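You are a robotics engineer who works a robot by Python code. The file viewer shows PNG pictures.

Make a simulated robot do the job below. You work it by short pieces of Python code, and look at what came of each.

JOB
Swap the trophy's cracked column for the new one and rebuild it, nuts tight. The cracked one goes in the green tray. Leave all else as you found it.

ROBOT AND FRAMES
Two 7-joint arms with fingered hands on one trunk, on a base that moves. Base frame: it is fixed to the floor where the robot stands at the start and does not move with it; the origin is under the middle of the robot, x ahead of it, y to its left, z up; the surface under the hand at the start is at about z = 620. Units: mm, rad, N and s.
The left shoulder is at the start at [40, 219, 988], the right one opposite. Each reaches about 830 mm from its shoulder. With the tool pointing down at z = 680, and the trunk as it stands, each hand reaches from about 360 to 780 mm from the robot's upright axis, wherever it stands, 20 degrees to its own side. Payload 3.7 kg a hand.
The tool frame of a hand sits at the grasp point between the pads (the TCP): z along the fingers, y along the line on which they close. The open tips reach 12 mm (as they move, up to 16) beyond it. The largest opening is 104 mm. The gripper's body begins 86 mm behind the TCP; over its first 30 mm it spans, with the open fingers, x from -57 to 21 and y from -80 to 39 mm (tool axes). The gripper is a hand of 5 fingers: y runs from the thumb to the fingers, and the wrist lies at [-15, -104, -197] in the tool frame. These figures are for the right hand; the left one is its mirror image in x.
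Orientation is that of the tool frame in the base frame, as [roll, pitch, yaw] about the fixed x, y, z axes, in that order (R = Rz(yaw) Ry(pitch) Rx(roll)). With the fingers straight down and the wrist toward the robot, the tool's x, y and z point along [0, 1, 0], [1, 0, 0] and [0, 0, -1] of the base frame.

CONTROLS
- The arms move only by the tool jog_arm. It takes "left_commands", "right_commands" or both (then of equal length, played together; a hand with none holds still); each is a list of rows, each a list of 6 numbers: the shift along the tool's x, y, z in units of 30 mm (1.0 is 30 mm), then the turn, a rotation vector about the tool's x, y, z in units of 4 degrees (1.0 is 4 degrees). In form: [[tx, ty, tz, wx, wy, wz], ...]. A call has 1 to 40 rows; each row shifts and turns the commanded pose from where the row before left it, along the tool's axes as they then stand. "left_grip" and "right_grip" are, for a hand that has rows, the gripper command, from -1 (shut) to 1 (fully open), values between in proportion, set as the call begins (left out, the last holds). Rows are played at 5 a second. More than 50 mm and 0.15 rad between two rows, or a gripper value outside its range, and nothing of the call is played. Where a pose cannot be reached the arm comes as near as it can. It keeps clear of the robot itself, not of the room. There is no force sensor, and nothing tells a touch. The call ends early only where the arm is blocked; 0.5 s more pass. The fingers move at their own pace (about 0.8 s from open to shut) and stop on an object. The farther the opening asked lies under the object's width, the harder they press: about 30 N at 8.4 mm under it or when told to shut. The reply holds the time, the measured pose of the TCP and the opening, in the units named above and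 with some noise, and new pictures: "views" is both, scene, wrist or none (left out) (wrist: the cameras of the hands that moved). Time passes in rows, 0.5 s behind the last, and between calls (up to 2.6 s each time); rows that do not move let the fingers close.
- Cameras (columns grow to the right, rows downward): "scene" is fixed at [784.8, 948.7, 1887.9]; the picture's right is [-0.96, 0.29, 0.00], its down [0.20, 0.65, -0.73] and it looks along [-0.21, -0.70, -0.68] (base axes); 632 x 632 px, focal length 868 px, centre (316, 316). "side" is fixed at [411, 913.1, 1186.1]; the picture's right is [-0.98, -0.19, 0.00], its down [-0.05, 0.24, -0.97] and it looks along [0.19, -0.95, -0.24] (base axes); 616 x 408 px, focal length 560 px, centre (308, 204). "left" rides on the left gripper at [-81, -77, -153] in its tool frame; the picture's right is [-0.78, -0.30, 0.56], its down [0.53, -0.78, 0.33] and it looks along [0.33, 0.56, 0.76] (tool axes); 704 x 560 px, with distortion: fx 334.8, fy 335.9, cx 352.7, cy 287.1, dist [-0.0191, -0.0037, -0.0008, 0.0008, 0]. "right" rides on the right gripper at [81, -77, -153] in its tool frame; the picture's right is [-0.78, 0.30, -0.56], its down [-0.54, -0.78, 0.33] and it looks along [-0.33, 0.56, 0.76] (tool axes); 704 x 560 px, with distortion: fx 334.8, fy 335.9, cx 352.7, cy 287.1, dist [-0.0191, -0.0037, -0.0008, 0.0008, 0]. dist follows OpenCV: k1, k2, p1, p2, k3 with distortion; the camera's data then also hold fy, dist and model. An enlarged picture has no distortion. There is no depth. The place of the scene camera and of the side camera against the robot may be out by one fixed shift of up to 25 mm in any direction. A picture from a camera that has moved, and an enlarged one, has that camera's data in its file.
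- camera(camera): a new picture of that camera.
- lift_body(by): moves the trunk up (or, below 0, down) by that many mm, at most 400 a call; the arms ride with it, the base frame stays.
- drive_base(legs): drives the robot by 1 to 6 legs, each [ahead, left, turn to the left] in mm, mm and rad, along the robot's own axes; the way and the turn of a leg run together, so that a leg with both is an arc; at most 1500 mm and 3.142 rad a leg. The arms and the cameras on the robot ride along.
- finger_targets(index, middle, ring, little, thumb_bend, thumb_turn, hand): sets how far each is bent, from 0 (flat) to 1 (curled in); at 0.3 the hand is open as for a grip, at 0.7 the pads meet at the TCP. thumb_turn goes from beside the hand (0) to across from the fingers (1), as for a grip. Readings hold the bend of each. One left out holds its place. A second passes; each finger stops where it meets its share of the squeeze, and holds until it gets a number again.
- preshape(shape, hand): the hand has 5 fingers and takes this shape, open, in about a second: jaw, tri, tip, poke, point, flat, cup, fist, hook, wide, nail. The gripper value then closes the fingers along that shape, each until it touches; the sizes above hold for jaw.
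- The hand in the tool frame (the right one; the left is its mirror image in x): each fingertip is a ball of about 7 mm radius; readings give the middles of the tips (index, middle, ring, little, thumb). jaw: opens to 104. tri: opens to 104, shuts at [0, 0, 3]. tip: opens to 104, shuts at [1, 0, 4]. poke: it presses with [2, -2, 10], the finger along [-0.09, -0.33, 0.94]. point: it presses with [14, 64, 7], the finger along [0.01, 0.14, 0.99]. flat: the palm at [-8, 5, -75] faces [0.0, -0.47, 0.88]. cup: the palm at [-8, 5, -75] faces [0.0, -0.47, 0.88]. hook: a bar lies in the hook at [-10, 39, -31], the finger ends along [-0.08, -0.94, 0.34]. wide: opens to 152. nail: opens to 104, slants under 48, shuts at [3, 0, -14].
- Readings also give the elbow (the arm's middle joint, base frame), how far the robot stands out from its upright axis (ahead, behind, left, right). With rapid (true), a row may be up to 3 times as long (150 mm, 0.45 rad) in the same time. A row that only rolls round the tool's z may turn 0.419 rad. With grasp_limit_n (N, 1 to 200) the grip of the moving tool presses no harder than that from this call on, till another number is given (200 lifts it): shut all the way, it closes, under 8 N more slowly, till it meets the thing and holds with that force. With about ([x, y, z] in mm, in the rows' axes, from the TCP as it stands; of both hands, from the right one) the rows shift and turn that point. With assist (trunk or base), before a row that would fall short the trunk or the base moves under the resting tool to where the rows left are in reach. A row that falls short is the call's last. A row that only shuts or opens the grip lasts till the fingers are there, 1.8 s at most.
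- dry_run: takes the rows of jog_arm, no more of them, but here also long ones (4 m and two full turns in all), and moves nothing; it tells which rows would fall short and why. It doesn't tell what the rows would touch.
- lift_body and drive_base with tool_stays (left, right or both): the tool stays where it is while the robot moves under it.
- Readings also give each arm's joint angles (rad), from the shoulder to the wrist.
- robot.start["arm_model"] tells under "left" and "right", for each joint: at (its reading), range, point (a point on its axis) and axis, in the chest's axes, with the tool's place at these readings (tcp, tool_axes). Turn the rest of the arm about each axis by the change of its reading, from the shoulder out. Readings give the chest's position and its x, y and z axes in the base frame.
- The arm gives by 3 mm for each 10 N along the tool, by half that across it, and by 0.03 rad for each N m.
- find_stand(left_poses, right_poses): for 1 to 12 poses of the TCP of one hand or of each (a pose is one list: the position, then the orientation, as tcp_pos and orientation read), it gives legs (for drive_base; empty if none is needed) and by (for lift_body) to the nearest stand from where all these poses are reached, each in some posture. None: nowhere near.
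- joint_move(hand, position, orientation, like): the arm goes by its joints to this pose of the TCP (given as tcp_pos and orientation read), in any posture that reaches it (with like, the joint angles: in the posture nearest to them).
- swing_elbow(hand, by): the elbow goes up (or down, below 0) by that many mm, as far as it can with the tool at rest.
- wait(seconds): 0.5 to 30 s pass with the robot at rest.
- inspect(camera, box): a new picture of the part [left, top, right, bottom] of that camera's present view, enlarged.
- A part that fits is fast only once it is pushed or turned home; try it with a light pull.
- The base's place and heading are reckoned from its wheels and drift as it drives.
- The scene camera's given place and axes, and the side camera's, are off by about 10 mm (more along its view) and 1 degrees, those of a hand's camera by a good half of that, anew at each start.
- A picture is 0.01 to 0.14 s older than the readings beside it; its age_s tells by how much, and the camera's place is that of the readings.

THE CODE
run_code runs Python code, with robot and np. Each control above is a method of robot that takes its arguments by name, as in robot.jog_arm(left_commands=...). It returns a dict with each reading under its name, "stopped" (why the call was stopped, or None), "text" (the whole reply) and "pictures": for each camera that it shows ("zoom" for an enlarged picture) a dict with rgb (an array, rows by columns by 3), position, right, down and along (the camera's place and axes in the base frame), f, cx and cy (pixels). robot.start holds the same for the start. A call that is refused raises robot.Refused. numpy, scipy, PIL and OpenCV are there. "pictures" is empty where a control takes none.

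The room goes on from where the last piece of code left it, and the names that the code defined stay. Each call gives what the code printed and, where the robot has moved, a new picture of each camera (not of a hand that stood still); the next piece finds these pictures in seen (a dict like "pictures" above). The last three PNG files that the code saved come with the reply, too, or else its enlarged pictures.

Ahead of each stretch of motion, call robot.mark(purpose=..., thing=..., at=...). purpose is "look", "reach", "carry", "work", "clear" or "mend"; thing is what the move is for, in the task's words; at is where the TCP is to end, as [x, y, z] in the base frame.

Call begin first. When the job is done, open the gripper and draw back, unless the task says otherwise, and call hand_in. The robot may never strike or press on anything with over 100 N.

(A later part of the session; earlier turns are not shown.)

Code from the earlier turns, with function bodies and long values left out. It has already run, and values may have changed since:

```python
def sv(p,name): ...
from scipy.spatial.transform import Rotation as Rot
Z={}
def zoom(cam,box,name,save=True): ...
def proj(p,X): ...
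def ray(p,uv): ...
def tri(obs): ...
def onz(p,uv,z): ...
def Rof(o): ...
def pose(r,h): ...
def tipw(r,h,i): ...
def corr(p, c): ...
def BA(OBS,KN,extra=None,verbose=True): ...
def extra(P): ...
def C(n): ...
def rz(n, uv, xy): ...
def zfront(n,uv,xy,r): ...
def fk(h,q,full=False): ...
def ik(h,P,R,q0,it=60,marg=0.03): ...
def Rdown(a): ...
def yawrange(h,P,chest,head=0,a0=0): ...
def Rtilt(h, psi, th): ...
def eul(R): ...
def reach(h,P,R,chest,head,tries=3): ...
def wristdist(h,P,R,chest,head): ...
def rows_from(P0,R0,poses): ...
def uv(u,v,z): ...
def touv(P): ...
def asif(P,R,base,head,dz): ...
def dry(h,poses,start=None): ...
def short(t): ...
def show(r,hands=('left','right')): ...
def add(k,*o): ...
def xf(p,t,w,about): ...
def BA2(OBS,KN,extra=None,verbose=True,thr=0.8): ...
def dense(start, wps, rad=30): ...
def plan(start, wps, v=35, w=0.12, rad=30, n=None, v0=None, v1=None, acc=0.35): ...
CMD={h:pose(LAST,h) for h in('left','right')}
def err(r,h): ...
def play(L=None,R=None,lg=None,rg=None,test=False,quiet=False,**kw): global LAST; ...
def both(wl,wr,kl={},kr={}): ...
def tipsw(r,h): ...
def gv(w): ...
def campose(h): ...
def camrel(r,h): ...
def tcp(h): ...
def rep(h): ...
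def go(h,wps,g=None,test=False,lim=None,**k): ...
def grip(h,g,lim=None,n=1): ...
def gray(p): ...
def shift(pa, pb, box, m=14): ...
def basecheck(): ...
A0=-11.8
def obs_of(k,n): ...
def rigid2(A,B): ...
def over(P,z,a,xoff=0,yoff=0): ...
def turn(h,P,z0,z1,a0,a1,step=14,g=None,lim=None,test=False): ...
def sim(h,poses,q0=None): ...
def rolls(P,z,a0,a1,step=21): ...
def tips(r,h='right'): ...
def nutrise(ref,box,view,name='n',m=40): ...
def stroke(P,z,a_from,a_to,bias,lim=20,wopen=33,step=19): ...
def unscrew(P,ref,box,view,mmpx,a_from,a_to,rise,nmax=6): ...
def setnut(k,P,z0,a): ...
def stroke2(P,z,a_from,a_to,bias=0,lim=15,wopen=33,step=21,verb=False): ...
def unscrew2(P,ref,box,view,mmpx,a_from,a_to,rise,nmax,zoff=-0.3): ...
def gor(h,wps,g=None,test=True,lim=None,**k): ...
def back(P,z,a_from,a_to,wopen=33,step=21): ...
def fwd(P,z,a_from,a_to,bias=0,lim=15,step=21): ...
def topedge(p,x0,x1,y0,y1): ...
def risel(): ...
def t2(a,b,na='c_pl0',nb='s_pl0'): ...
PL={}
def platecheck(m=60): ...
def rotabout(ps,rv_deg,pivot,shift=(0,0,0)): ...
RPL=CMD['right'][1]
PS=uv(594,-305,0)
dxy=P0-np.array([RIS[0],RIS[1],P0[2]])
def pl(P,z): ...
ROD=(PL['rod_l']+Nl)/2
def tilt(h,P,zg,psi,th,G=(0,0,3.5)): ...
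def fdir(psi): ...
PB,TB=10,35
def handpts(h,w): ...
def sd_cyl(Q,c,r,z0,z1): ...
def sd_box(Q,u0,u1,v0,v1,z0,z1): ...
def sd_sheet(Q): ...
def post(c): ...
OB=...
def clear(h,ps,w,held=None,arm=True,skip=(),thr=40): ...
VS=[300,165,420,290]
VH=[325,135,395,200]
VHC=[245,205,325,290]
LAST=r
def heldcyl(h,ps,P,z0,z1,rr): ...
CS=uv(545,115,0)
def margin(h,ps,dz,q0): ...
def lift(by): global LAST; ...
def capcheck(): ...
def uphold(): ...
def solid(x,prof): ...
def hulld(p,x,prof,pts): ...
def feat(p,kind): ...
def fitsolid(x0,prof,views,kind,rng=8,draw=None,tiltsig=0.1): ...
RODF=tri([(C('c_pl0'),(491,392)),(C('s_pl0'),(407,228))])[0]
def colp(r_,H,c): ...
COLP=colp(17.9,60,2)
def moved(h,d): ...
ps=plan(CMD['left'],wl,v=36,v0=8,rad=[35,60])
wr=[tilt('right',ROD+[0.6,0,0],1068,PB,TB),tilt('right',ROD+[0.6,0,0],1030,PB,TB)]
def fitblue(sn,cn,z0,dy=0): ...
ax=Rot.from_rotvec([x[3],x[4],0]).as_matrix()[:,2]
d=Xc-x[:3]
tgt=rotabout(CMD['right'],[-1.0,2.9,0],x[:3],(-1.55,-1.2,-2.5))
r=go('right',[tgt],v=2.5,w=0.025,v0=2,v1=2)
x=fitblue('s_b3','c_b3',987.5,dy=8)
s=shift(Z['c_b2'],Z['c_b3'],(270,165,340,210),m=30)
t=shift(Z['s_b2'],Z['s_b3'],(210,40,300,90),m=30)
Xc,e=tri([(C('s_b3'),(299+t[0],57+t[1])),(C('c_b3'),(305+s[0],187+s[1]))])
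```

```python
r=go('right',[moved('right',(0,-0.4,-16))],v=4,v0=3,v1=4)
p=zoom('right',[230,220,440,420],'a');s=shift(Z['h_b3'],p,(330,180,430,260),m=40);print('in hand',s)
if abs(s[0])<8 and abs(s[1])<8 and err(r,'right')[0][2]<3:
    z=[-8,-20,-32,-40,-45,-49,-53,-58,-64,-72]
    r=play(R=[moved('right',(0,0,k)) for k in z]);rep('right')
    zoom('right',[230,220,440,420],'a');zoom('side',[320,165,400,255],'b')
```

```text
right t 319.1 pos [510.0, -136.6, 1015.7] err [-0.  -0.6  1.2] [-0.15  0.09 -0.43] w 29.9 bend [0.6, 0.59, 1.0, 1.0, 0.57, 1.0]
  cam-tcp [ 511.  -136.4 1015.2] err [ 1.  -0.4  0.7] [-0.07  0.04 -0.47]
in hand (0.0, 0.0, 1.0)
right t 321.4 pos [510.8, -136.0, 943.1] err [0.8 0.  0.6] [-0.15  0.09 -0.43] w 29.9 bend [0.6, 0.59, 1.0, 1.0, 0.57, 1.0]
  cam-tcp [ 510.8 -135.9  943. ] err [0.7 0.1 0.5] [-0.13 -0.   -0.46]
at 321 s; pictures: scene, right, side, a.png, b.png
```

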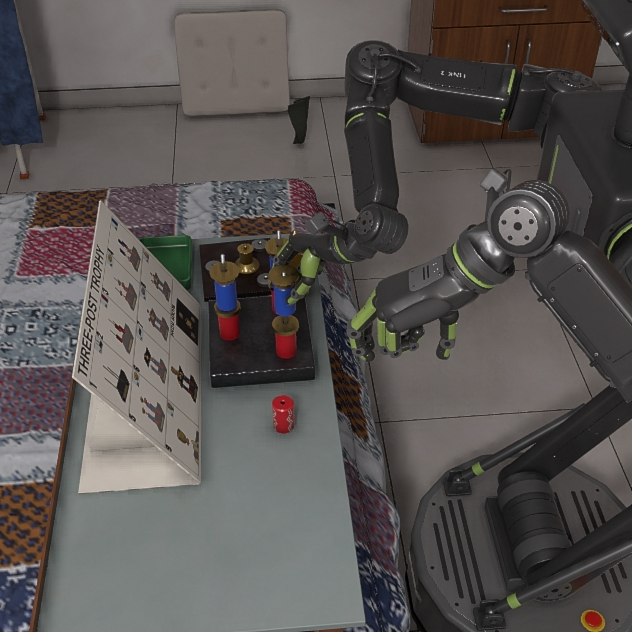

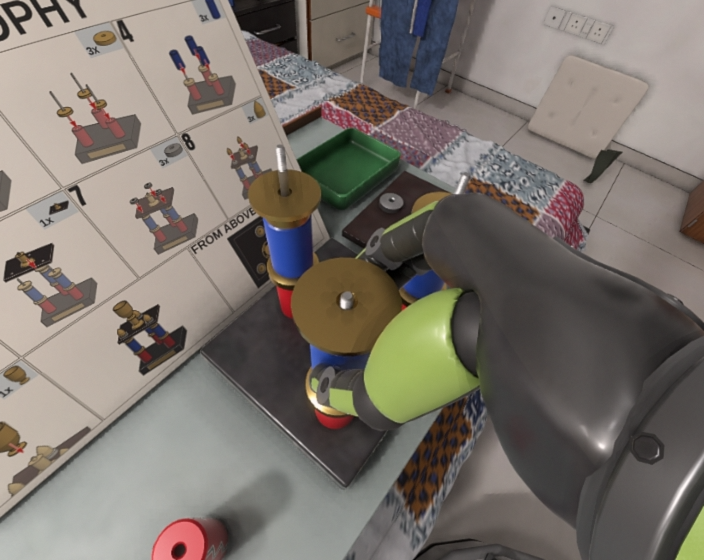

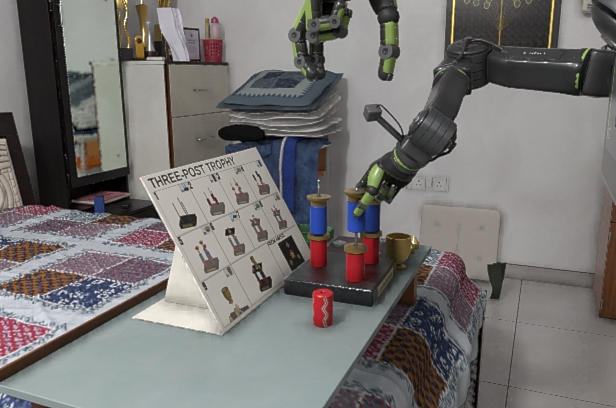

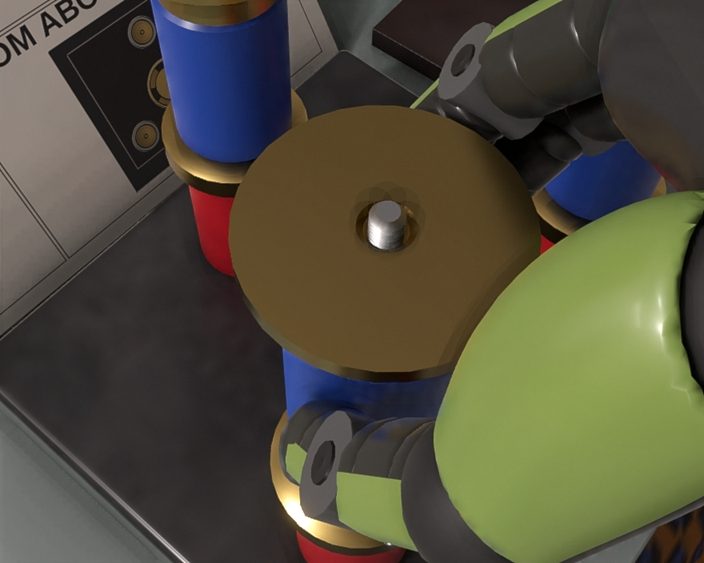

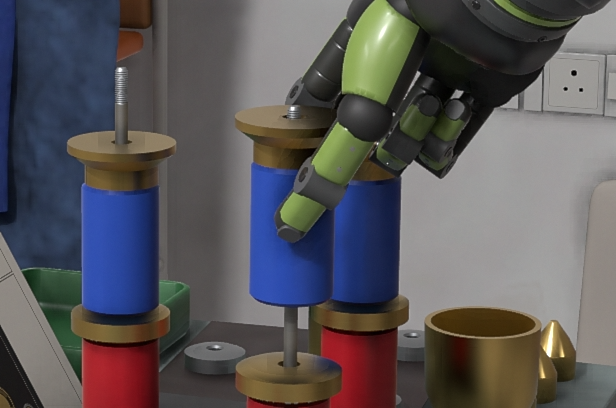

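```python
r=go('right',[moved('right',(0,0,-30))],v=9,v0=6,v1=2.5)
robot.mark(purpose='clear',thing='blue column with its cap',at=[float(x) for x in ROD*[1,1,0]-fdir(PB)*70+[0,0,975]])
r=grip('right',gv(66))
zoom('side',VS,'a');zoom('scene',[250,375,320,445],'c_cr2');zoom('side',[295,272,350,332],'s_cr2',save=False)
XC=fitsolid([CS[0],CS[1]-2,765,0,0],COLP,[('s_cr2',[(0,0,616,160)],1),('c_cr2',[(0,0,632,300),(255,480,345,632)],1)],'red',tiltsig=1e-4,draw='b.png')
OB['post_l']=post(ROD)
PK,TK=38,30;ZK=812
wr=[tilt('right',ROD-fdir(PB)*68,965,PB,TB),tilt('right',uv(470,70,0),940,PK-10,TK),tilt('right',XC-fdir(PK)*10,875,PK,TK),tilt('right',XC,ZK,PK,TK,(0,-1.5,3.5))]
ps=plan(CMD['right'],wr,v=32,v0=8,v1=4,rad=[30,40,30]);ok=play(R=ps,test=True);clear('right',ps,66)
```

```text
right t 322.6 pos [510.6, -135.4, 914.6] err [0.6 0.6 2.1] [-0.15  0.09 -0.43] w 29.9 bend [0.6, 0.59, 1.0, 1.0, 0.57, 1.0]
  cam-tcp [ 510.8 -134.8  913.8] err [0.8 1.2 1.3] [-0.1   0.05 -0.44]
right t 324.1 pos [510.4, -135.5, 914.7] err [0.4 0.5 2.2] [-0.15  0.09 -0.43] w 66.5 bend [0.44, 0.44, 0.96, 0.96, 0.44, 0.99]
  cam-tcp [ 510.6 -134.9  913.9] err [0.5 1.1 1.4] [-0.1   0.1  -0.43]
  tips [[8.5, 39.8, 4.4], [-9.2, 39.4, 4.3], [0.0, -40.8, 3.0]]
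fit [554.95   1.68 764.55] tilt [-0.  0.] [(43, 0.82, 0.48), (115, 0.44, -0.21)]
Traceback (most recent call last):
  File "code106", line 9, in <module>
    wr=[tilt('right',ROD-fdir(PB)*68,965,PB,TB),tilt('right',uv(470,70,0),940,PK-10,TK),tilt('right',XC-fdir(PK)*10,875,PK,TK),tilt('right',XC,ZK,PK,TK,(0,-1.5,3.5))]
                                                                                                     ~~^~~~~~~~~~~~
ValueError: operands could not be broadcast together with shapes (5,) (3,)
at 324 s; pictures: scene, right, side, a.png, c_cr2.png, b.png
```

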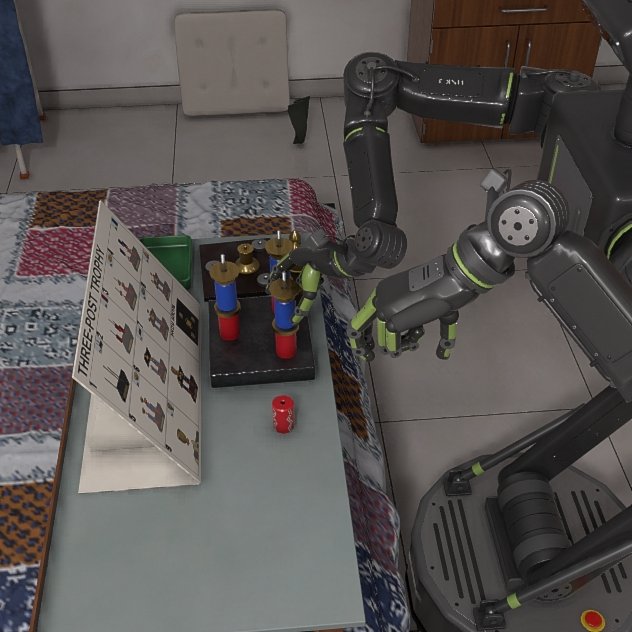

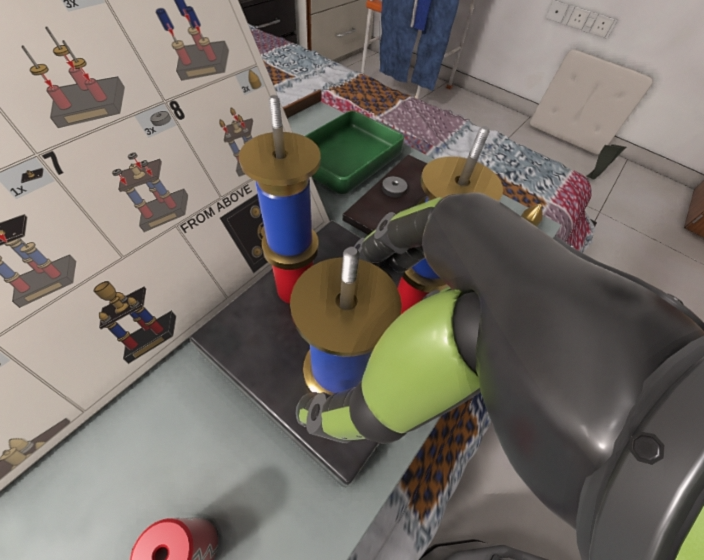

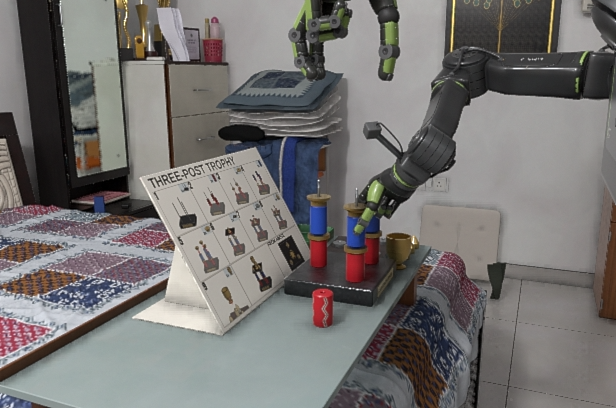

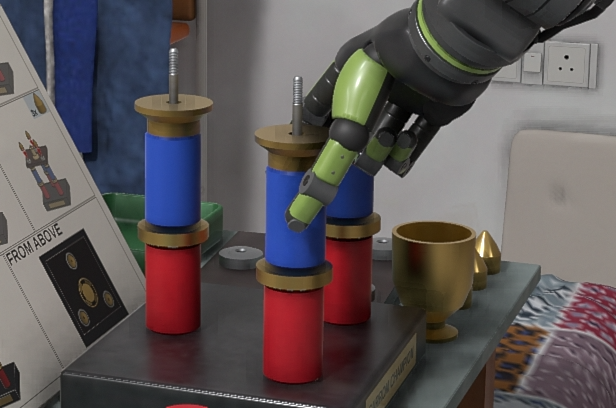

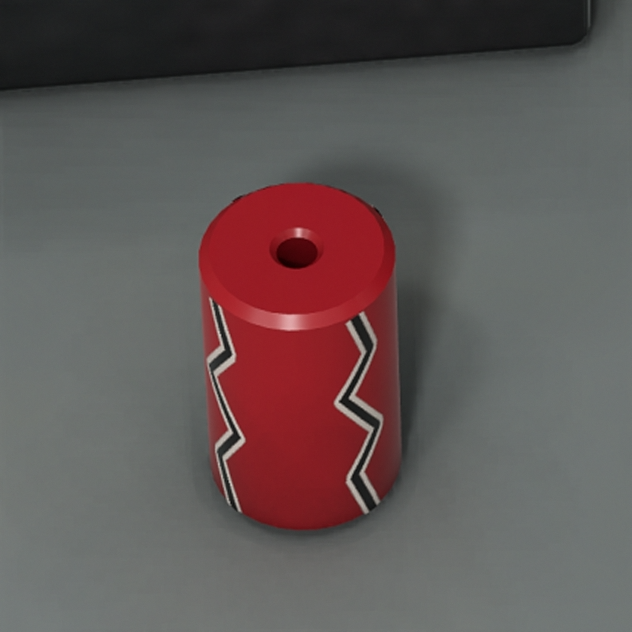

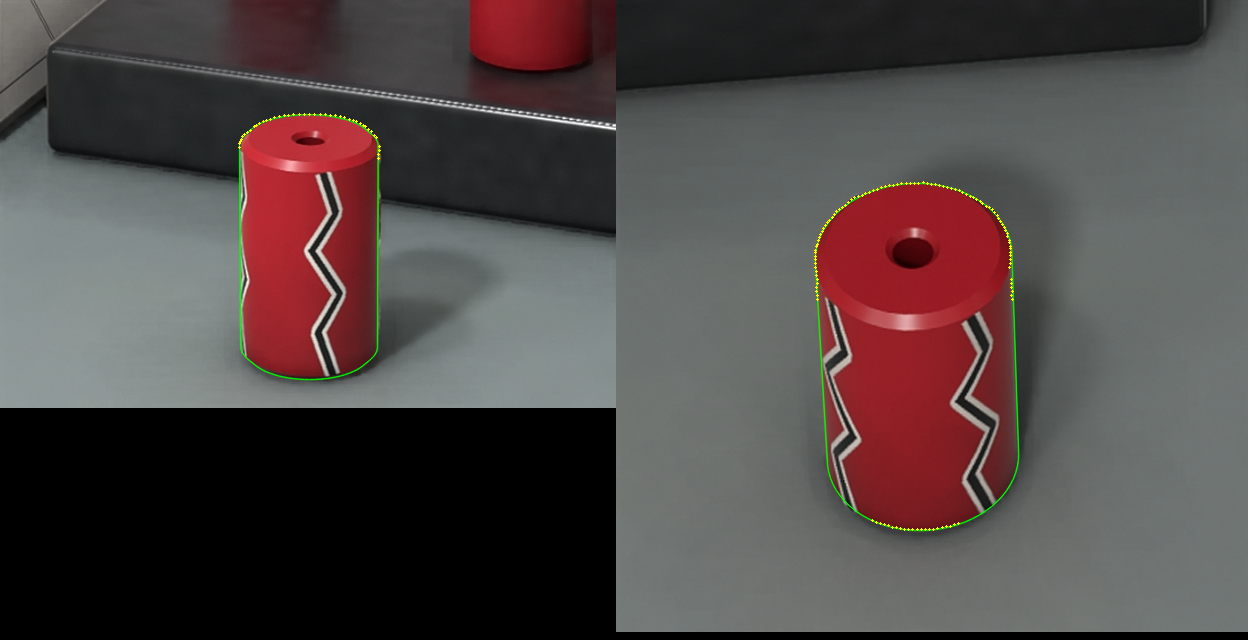

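```python
XC=XC[:3]
wr=[tilt('right',ROD-fdir(PB)*68,965,PB,TB),tilt('right',uv(470,70,0),940,PK-10,TK),tilt('right',XC-fdir(PK)*10,875,PK,TK),tilt('right',XC,ZK,PK,TK,(0,-1.5,3.5))]
ps=plan(CMD['right'],wr,v=32,v0=8,v1=4,rad=[30,40,30]);ok=play(R=ps,test=True);clear('right',ps,66)
TRAY=uv(752,-318,0);PT_=15
wr2=[tilt('right',XC,1000,PK,TK),tilt('right',uv(560,30,0),1075,PK,TK),tilt('right',uv(640,-230,0),1070,PT_+5,TK),tilt('right',TRAY,900,PT_,TK),tilt('right',TRAY,816,PT_,TK)]
ps2=plan(ps[-1],wr2,v=38,v0=6,v1=2.5,rad=[40,40,60,40]);play(R=ps+ps2[1::2]+[ps2[-1]],test=True)
sav=CMD['right'];CMD['right']=ps[-1];clear('right',ps2,30,held=heldcyl('right',ps[-1],XC,774,824,18),skip=('cracked',));CMD['right']=sav
# tray rim corners from two hand views
for nm,a,b in(('near left',(531,337),(431,242)),('far left',(581,262),(440,90))):
    X,e=tri([(C('r3'),a),(C('l_n2'),b)]);print(nm,touv(X),e)
```

```text
dry [14] every row is in reach
clearance {'table': (35.5, 13.5, (-9, 39, 3)), 'base': (34.6, 13.5, (-42, 32, -40)), 'post_r': (21.7, 0.5, (-9, 50, -39)), 'post_l': (5.1, 5.0, (9, 39, 3)), 'cracked': (13.5, 12.5, (9, 39, 3))}
dry [28] every row is in reach
clearance {'table': (4.5, 25.5, (-14, -1, 28)), 'base': (38.7, 0.0, (-42, 32, -40)), 'post_l': (21.0, 2.5, (-40, 28, -92)), 'tray': (1.0, 25.5, (-14, -1, 28))}
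near left [ 710.4 -251.9  791. ] [2.1520979515493037, 2.1520979515493726]
far left [ 810.3 -256.9  791.1] [0.759079753557926, 0.7590797535578019]
at 324 s; pictures: scene, side
```

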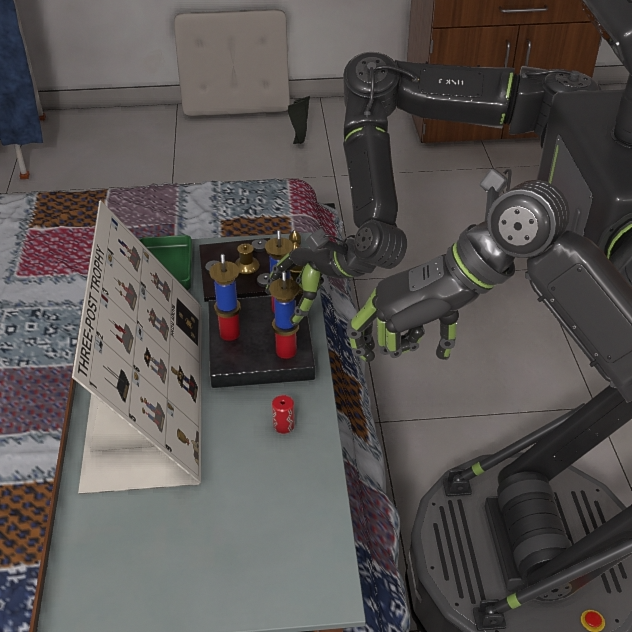

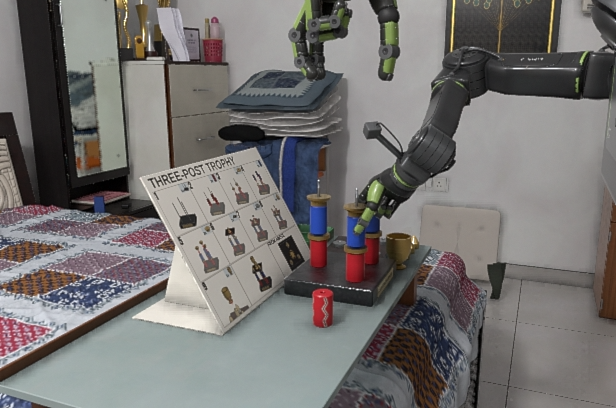

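```python
wr=[tilt('right',ROD-fdir(PB)*78,975,PB,TB),tilt('right',uv(455,85,0),955,PK-10,TK),tilt('right',XC-fdir(PK)*10,875,PK,TK),tilt('right',XC,ZK,PK,TK,(0,-1.5,3.5))]
ps=plan(CMD['right'],wr,v=32,v0=8,v1=4,rad=[30,40,30]);ok=play(R=ps,test=True);clear('right',ps,66)
robot.mark(purpose='reach',thing='cracked column',at=[float(XC[0]),float(XC[1]),ZK+3])
if ok:
    r=play(R=ps);rep('right');zoom('right',[230,220,440,420],'a');zoom('side',[285,245,365,332],'b')
```

```text
dry [15] every row is in reach
clearance {'table': (35.5, 14.5, (-9, 39, 3)), 'base': (34.6, 14.5, (-42, 32, -40)), 'post_r': (21.7, 0.5, (-9, 50, -39)), 'post_l': (9.8, 0.0, (0, -41, -23)), 'cracked': (13.5, 13.5, (9, 39, 3))}
right t 327.4 pos [554.5, -1.7, 817.1] err [ 0.  -1.1  2.1] [ 0.16  0.17 -0.17] w 66.6 bend [0.44, 0.44, 0.95, 0.96, 0.44, 0.99]
  cam-tcp [ 5.550e+02 -5.000e-01  8.154e+02] err [0.6 0.1 0.4] [ 0.23 -0.02 -0.24]
at 327 s; pictures: scene, right, side, a.png, b.png
```

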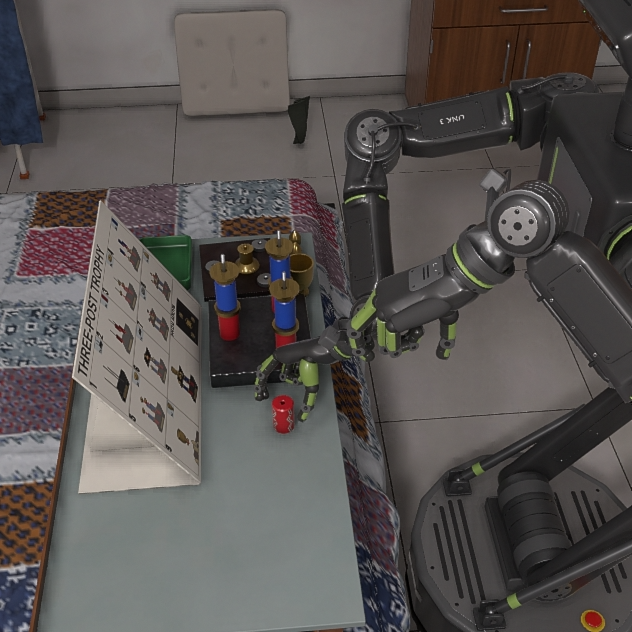

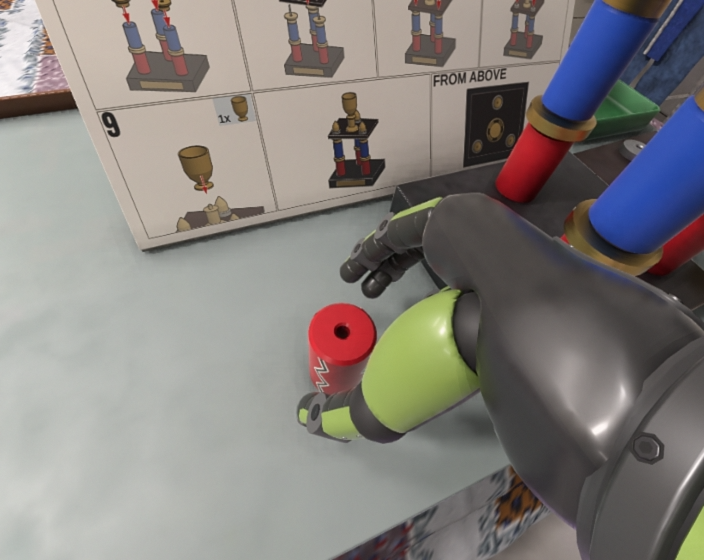

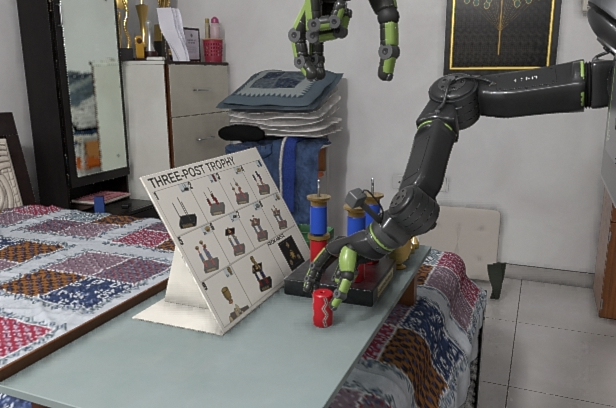

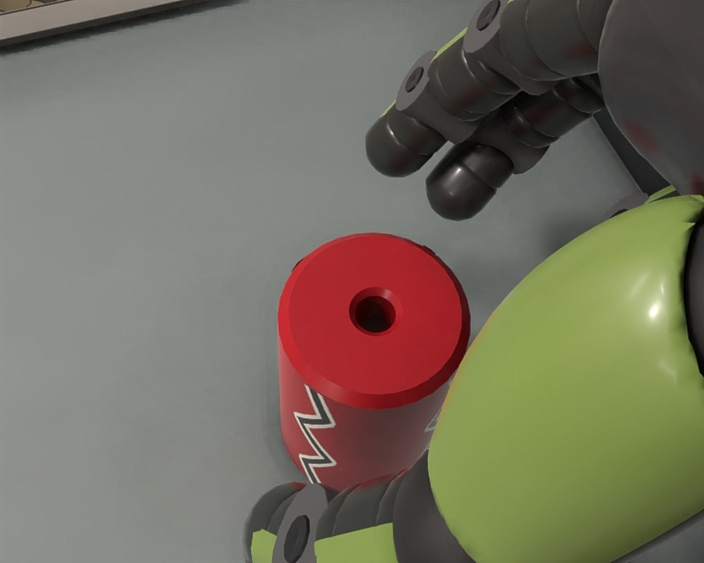

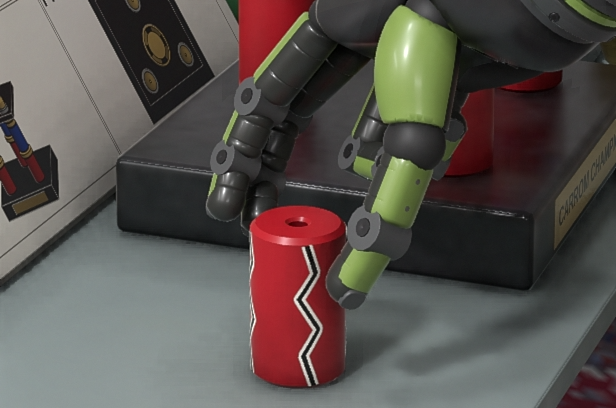

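```python
r=grip('right',-1,lim=9)
zoom('right',[230,220,440,420],'h_k1',save=False)
TRAY=uv(756,-320,0)
robot.mark(purpose='carry',thing='cracked column',at=[float(TRAY[0]),float(TRAY[1]),818])
wr2=[tilt('right',XC+[0,8,0],1000,PK,TK),tilt('right',uv(560,40,0),1078,PK,TK),tilt('right',uv(640,-230,0),1072,PT_+5,TK),tilt('right',TRAY,900,PT_,TK),tilt('right',TRAY,820,PT_,TK)]
ps2=plan(CMD['right'],wr2,v=38,v0=6,v1=3,rad=[40,40,60,40]);ok=play(R=ps2,test=True)
clear('right',ps2,30,held=heldcyl('right',CMD['right'],XC,774,824,18),skip=('cracked',))
if ok:
    r=play(R=ps2);rep('right');zoom('right',[230,220,440,420],'a');zoom('scene',[120,200,240,310],'b');print(shift(Z['h_k1'],Z['a'],(330,280,420,350),m=40))
```

```text
right t 329.3 pos [554.4, -2.1, 817.6] err [-0.1 -1.5  2.6] [ 0.08  0.11 -0.17] w 29.6 bend [0.6, 0.6, 0.96, 0.97, 0.56, 1.0]
  cam-tcp [555.   -1.  815.8] err [ 0.5 -0.4  0.8] [ 0.22 -0.03 -0.3 ]
  tips [[9.0, 20.7, 4.5], [-9.7, 20.1, 3.8], [-0.4, -26.8, 3.1]]
dry [26] every row is in reach
clearance {'table': (6.7, 0.0, (-14, -1, 28)), 'base': (38.9, 0.0, (-42, 32, -40)), 'post_l': (24.0, 2.0, (-40, 28, -92)), 'tray': (5.0, 25.5, (-14, -1, 28))}
right t 335.5 pos [672.4, -468.9, 824.4] err [-0.5 -0.6  1.4] [ 0.09 -0.24 -0.37] w 27.8 bend [0.61, 0.61, 1.0, 1.0, 0.58, 1.0]
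  cam-tcp [ 670.8 -468.4  824.4] err [-2.1 -0.1  1.4] [ 0.2  -0.1  -0.28]
(0.1, -0.7, 0.94)
at 336 s; pictures: scene, right, side, a.png, b.png
```

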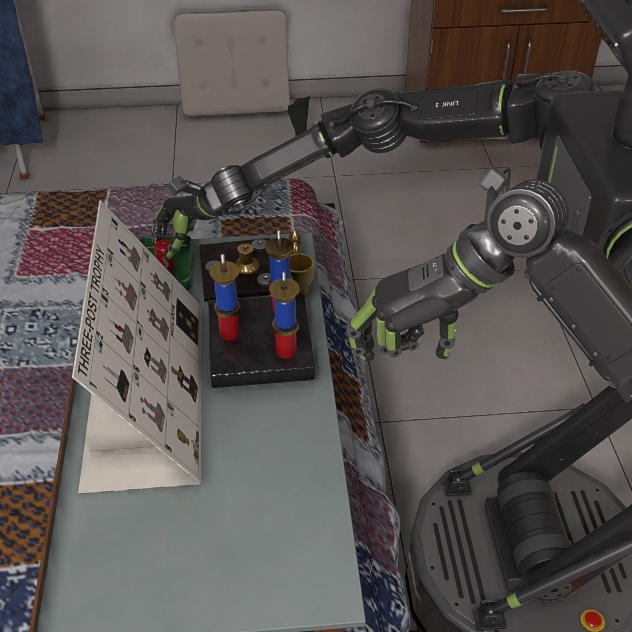

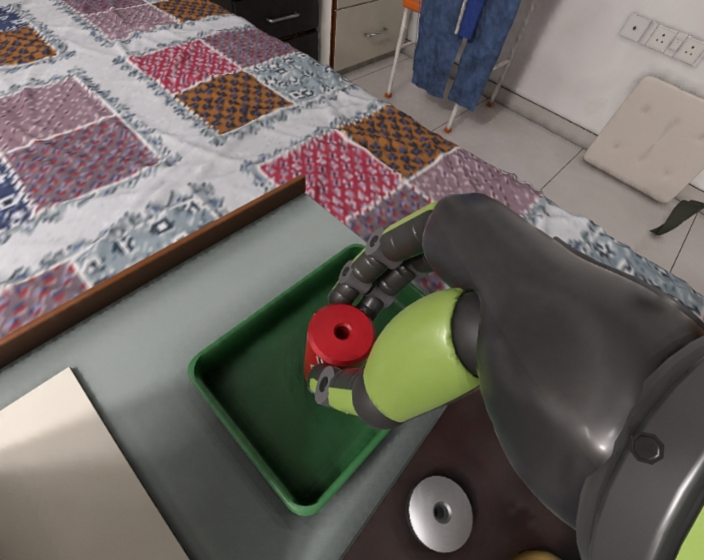

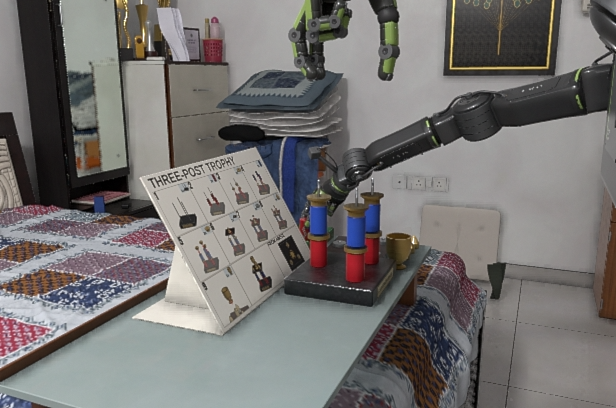

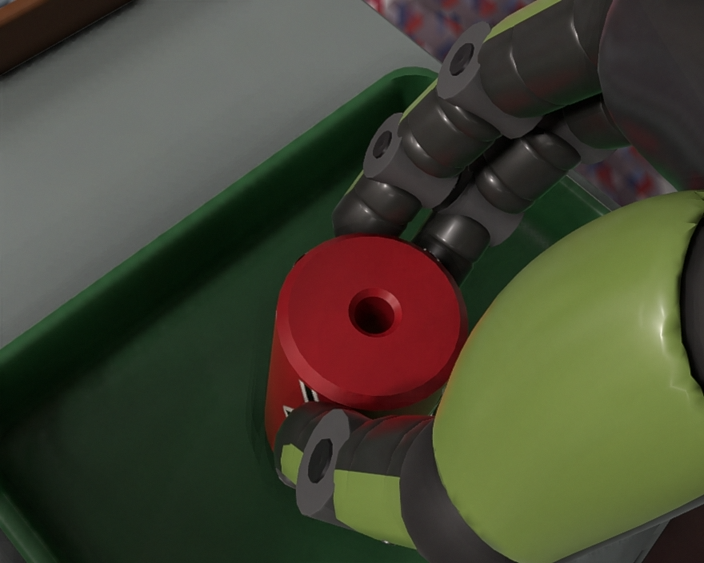

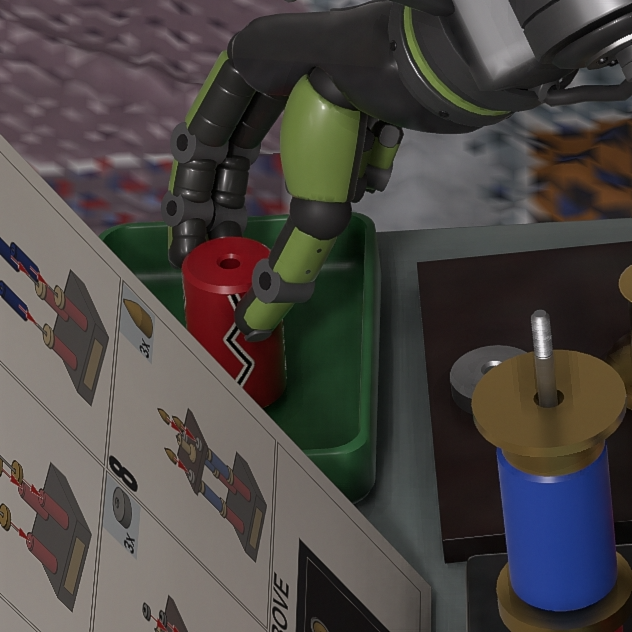

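```python
import inspect as _i
print(CMD)
print(OB.keys())
print(PL)
r=robot.camera(camera='scene')
from PIL import Image
Image.fromarray(r['pictures']['scene']['rgb']).save('scene_now.png')
r=robot.camera(camera='side')
Image.fromarray(r['pictures']['side']['rgb']).save('side_now.png')
r=robot.camera(camera='right')
Image.fromarray(r['pictures']['right']['rgb']).save('right_now.png')
print(r['text'])
```

```text
{'left': (array([ 480.,  290., 1200.]), array([[ 3.42020143e-01,  9.39692621e-01,  1.13292056e-16],
       [ 9.39692621e-01, -3.42020143e-01, -8.10558334e-17],
       [ 5.40754359e-19,  1.15329982e-16, -1.00000000e+00]])), 'right': (array([ 672.89463912, -468.28951293,  823.03108891]), array([[ 8.36516304e-01,  2.58819045e-01,  4.82962913e-01],
       [ 2.24143868e-01, -9.65925826e-01,  1.29409523e-01],
       [ 5.00000000e-01,  2.77555756e-17, -8.66025404e-01]]))}
dict_keys(['table', 'base', 'sheet', 'post_f', 'post_r', 'post_l', 'cup', 'nuts', 'plate', 'tray', 'cracked'])
{'rod_f': array([ 597.00251373, -209.29708567,  984.64098851]), 'rod_r': array([ 489.23476452, -246.4910361 ,  984.4839319 ]), 'rod_l': array([ 510.76965242, -134.99928644,  984.14073421]), 'stud': array([ 532.37887418, -197.22806694, 1015.01244947]), 'fl': array([ 637.61455369, -130.61511292,  960.83705051]), 'nl': array([ 490.6837716 , -103.52737446,  961.00139014]), 'nr': array([ 460.55299252, -270.16083868,  961.15331223]), 'flange': array([ 532.37893228, -196.90326609, 1005.35531914]), 'w_f': array([ 597.30532494, -207.71508569,  970.25814522]), 'w_r': array([ 489.69522898, -246.60340671,  970.02298385]), 'w_l': array([ 510.45919169, -134.97737781,  969.76204132])}
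taken
at 336 s; pictures: scene_now.png, side_now.png, right_now.png
```

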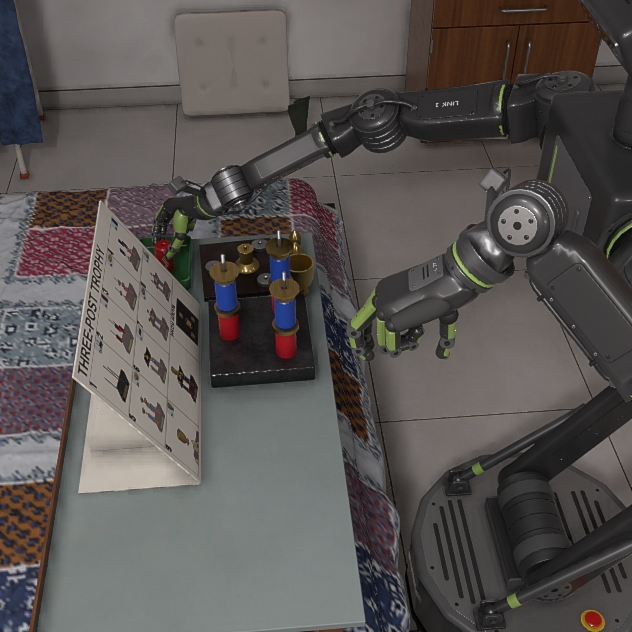

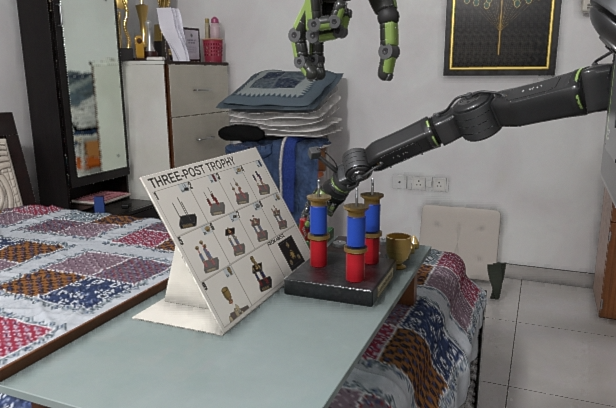

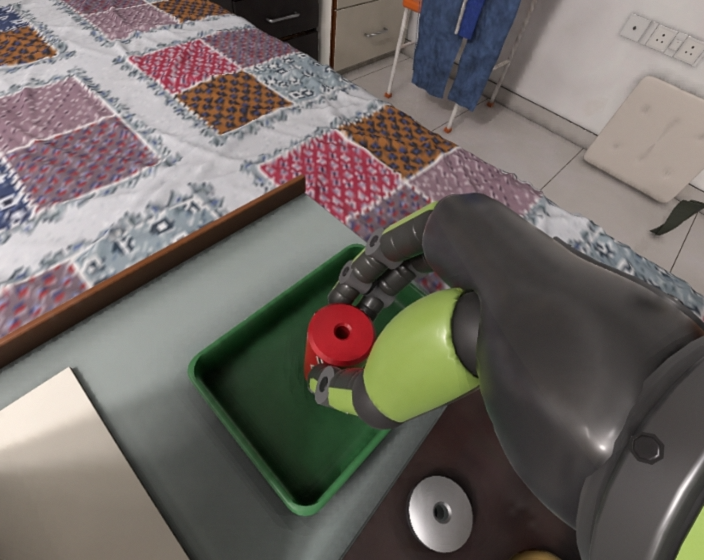

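```python
z=zoom('scene',[125,200,225,300],'c_tray0')
z=zoom('right',[230,230,450,450],'h_tray0')
print(PT_,TK,TRAY)
for zg in (820,816,814):
    ps=tilt('right',TRAY,zg,PT_,TK)
    print(zg,ps[0], clear('right',ps,40), clear('right',ps,60))
print(OB['tray'],OB['cracked'],OB['plate'])
print({k:LAST[k] for k in LAST if k not in('pictures','text')} if isinstance(LAST,dict) else LAST)
```

```text
15 30 [ 674.58500931 -467.8365796     0.        ]
Traceback (most recent call last):
  File "code111", line 6, in <module>
    print(zg,ps[0], clear('right',ps,40), clear('right',ps,60))
                    ~~~~~^^^^^^^^^^^^^^^
  File "code71", line 41, in clear
    D+=[((a[0]+b[0])/2,a[1]@Rot.from_rotvec(Rot.from_matrix(a[1].T@b[1]).as_rotvec()/2).as_matrix()),b]
                                                            ~~~~~~^~~~~
ValueError: matmul: Input operand 1 does not have enough dimensions (has 0, gufunc core with signature (n?,k),(k,m?)->(n?,m?) requires 1)
at 336 s; pictures: c_tray0.png, h_tray0.png
```

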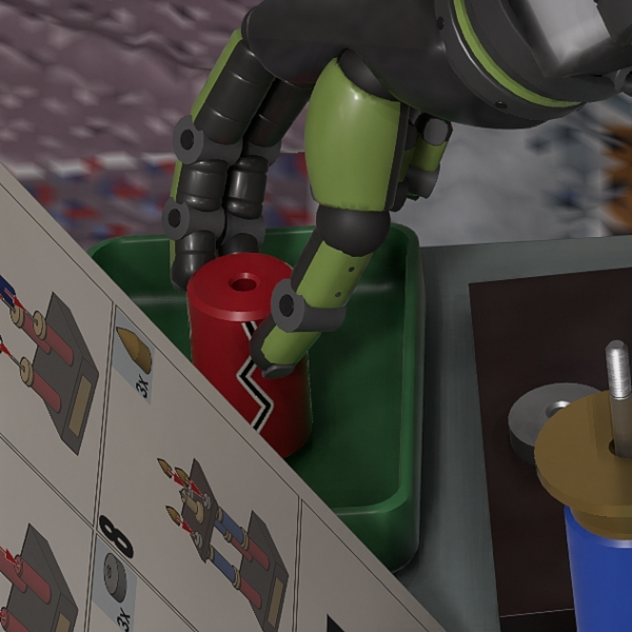

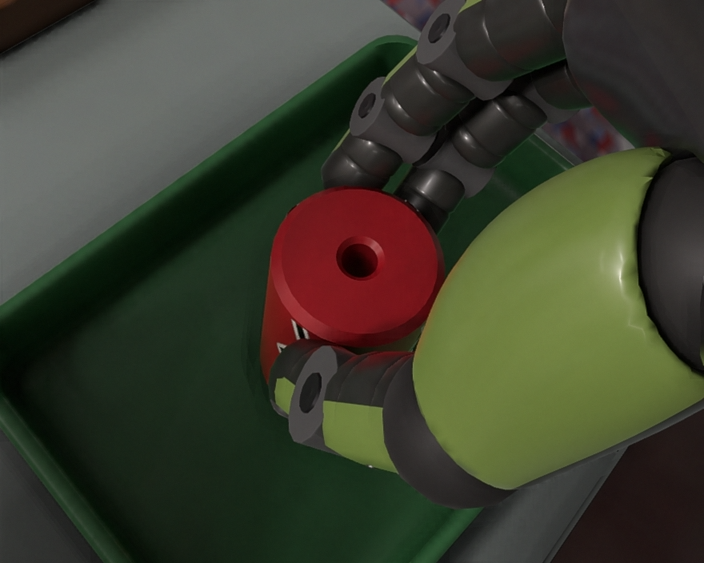

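```python
for zg in (820,814):
    ps=[tilt('right',TRAY,zg+1,PT_,TK),tilt('right',TRAY,zg,PT_,TK)]
    print(zg,ps[1][0], clear('right',ps,40), clear('right',ps,60))
print(OB['tray'],OB['cracked'],OB['plate'])
print(LAST.keys() if isinstance(LAST,dict) else LAST)
import dis
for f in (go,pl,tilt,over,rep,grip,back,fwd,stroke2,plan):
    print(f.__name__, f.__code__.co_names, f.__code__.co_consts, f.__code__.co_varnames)
```

```text
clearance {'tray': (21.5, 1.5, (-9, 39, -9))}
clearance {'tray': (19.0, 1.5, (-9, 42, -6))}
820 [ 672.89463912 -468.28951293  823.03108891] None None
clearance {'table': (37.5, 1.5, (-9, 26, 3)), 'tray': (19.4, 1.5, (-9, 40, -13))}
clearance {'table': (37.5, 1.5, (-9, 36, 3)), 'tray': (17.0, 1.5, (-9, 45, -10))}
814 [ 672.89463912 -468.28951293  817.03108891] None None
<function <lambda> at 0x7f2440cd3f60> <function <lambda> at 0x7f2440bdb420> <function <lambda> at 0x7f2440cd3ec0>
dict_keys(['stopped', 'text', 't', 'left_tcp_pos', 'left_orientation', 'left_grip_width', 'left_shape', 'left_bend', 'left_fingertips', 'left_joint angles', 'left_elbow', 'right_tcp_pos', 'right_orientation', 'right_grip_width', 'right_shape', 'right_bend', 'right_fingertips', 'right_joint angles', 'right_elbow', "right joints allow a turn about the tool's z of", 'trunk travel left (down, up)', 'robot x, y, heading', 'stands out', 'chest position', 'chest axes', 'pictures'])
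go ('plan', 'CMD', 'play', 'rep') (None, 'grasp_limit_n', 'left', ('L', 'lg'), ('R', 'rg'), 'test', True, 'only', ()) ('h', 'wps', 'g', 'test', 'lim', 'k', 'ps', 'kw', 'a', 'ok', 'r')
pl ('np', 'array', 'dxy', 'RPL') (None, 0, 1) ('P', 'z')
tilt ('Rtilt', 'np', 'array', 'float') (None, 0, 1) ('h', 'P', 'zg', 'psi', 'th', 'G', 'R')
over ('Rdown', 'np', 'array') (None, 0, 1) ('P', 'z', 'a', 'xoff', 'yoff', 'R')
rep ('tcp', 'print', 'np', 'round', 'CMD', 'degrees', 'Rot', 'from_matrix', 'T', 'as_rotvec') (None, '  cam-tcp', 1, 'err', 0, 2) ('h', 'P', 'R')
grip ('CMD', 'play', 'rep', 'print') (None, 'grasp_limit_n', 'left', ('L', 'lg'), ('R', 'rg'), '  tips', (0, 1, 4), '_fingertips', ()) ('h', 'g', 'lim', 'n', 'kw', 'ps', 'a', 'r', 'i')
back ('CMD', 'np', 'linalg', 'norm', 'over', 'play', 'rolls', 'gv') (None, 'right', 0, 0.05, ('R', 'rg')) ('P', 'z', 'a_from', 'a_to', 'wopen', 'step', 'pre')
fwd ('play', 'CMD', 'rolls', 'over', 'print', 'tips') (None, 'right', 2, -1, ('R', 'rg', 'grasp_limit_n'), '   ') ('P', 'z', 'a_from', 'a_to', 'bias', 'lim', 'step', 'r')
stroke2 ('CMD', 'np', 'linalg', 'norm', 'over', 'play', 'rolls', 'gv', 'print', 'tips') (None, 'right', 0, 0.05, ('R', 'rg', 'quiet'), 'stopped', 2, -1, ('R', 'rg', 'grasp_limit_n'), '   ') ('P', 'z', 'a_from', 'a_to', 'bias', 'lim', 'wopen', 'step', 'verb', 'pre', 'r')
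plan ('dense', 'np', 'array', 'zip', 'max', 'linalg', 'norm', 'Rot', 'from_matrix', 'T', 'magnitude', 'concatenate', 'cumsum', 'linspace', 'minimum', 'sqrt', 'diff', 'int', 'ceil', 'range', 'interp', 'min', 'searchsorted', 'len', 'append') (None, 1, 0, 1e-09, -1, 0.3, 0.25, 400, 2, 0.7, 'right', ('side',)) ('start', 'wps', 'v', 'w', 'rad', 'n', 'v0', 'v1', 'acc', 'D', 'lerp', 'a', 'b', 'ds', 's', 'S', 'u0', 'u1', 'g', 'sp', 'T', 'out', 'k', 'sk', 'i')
at 336 s; pictures: none, as the robot has not moved
```

```python
ps=tilt('right',TRAY,814.5,PT_,TK)
robot.mark(purpose='carry',thing='cracked column',at=[float(x) for x in ps[0]])
r=go('right',[ps],v=4)
z=zoom('scene',[125,200,225,300],'c_tray1')
z=zoom('right',[230,230,450,450],'h_tray1')
print(tips(r,'right') if True else '')
```

```text
right t 336.3 pos [672.2, -470.2, 820.2] err [-0.7 -1.9  2.7] [ 0.02 -0.37 -0.26] w 27.5 bend [0.61, 0.61, 1.0, 1.0, 0.58, 1.0]
  cam-tcp [ 672.7 -469.9  821.4] err [-0.2 -1.6  3.8] [ 0.06 -0.36 -0.28]
[[8.7, 19.3, 4.2], [-9.1, 18.7, 4.3], [-0.1, -24.8, 3.4]]
at 336 s; pictures: scene, right, side, c_tray1.png, h_tray1.png
```

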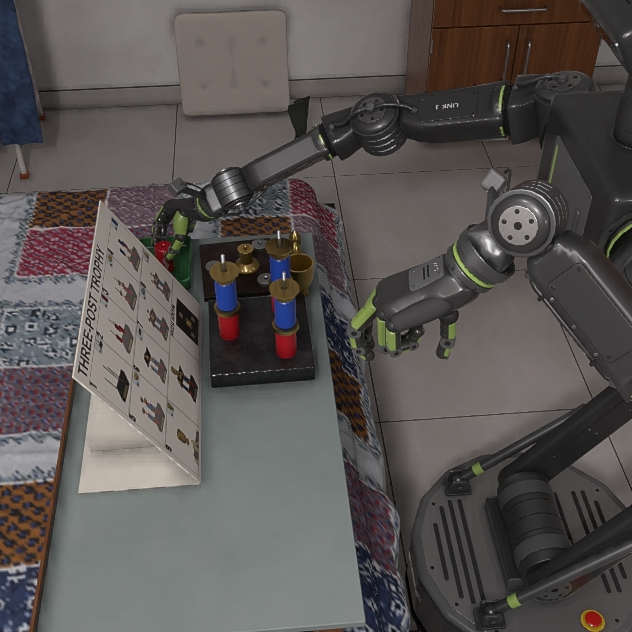

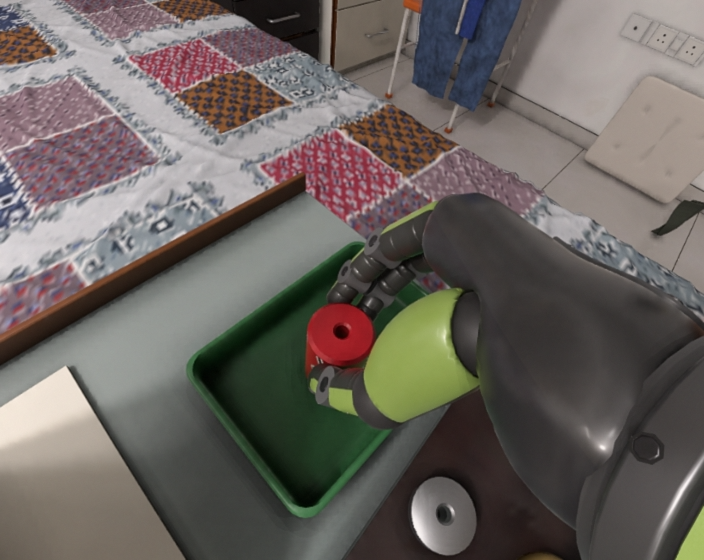

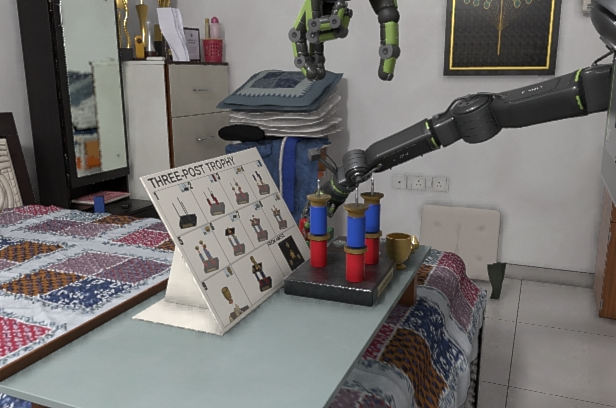

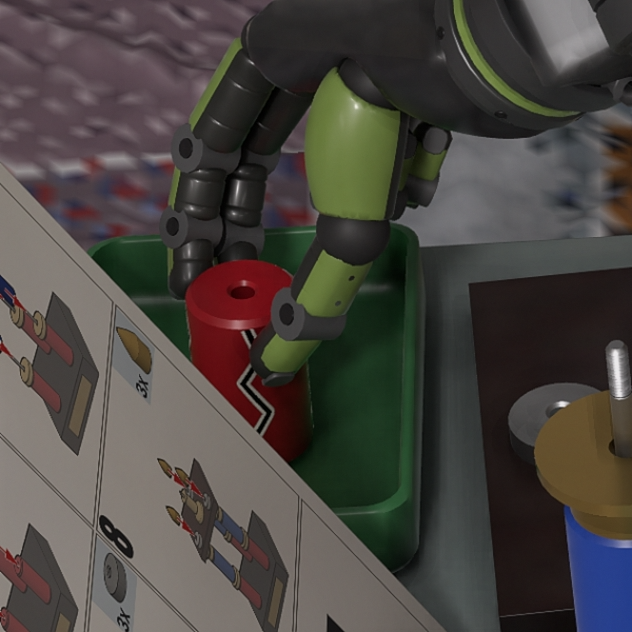

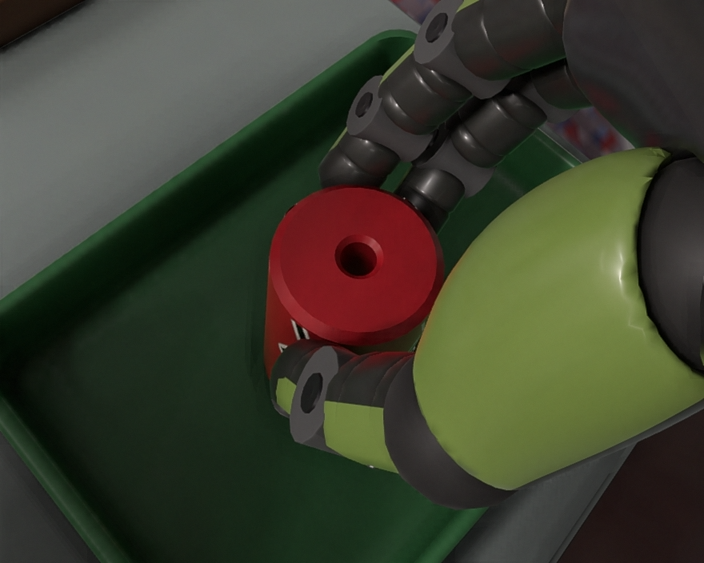

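```python
p0,R0=CMD['right']
print(PS, dxy, RPL, A0)
wps=[(p0+np.array([0,0,45.])-R0[:,2]*12,R0), over((PS+TRAY)/2,905,A0-15), over(PS,865,A0)]
ps=plan(CMD['right'],wps,v=35,w=0.14)
print(len(ps))
clear('right',ps,56)
go('right',wps,test=True,v=35,w=0.14)
for p,R in ps: print(np.round(p,1), np.round(np.degrees(Rot.from_matrix(R).as_euler('xyz')),1))
```

```text
[ 519.07593311 -420.02520837    0.        ] [-1.98848975  1.04599106  0.        ] [[ 0.20520227  0.97639562  0.06740643]
 [ 0.9784959  -0.20319584 -0.03545732]
 [-0.02092367  0.07323284 -0.99709536]] -11.8
13
clearance {'plate': (28.5, 12.5, (-9, 34, 3)), 'tray': (20.9, 0.0, (-9, 40, -5))}
dry [13] every row is in reach
right t 339.3 pos [518.8, -416.6, 872.7] err [-0.3  3.4  7.7] [-0.   -0.85 -0.16] w 28.0 bend [0.61, 0.61, 1.0, 1.0, 0.57, 1.0]
  cam-tcp [ 521.3 -419.9  872.6] err [2.3 0.1 7.6] [-0.05 -0.84 -0.09]
[ 671.3 -468.7  832.7] [180. -30.  15.]
[ 667.  -468.8  858.3] [179.7 -29.3  16.3]
[ 656.4 -465.7  874.6] [178.1 -25.4  23.3]
[ 646.7 -462.3  881.9] [177.2 -21.4  29.9]
[ 637.3 -458.8  886.5] [176.7 -17.3  36.4]
[ 627.9 -455.4  890.8] [176.7 -13.2  42.7]
[ 618.3 -451.9  895. ] [177.2  -9.1  48.9]
[ 607.2 -447.9  898. ] [178.1  -5.3  55.2]
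[ 592.9 -443.   898.5] [179.2  -1.9  61.8]
[ 569.4 -435.5  890.9] [180.    0.   68.5]
[ 546.1 -428.3  878.9] [180.   0.  73.]
[ 529.4 -423.2  870.3] [180.    0.   76.2]
[ 519.1 -420.   865. ] [180.    0.   78.2]
at 339 s; pictures: scene, right, side
```

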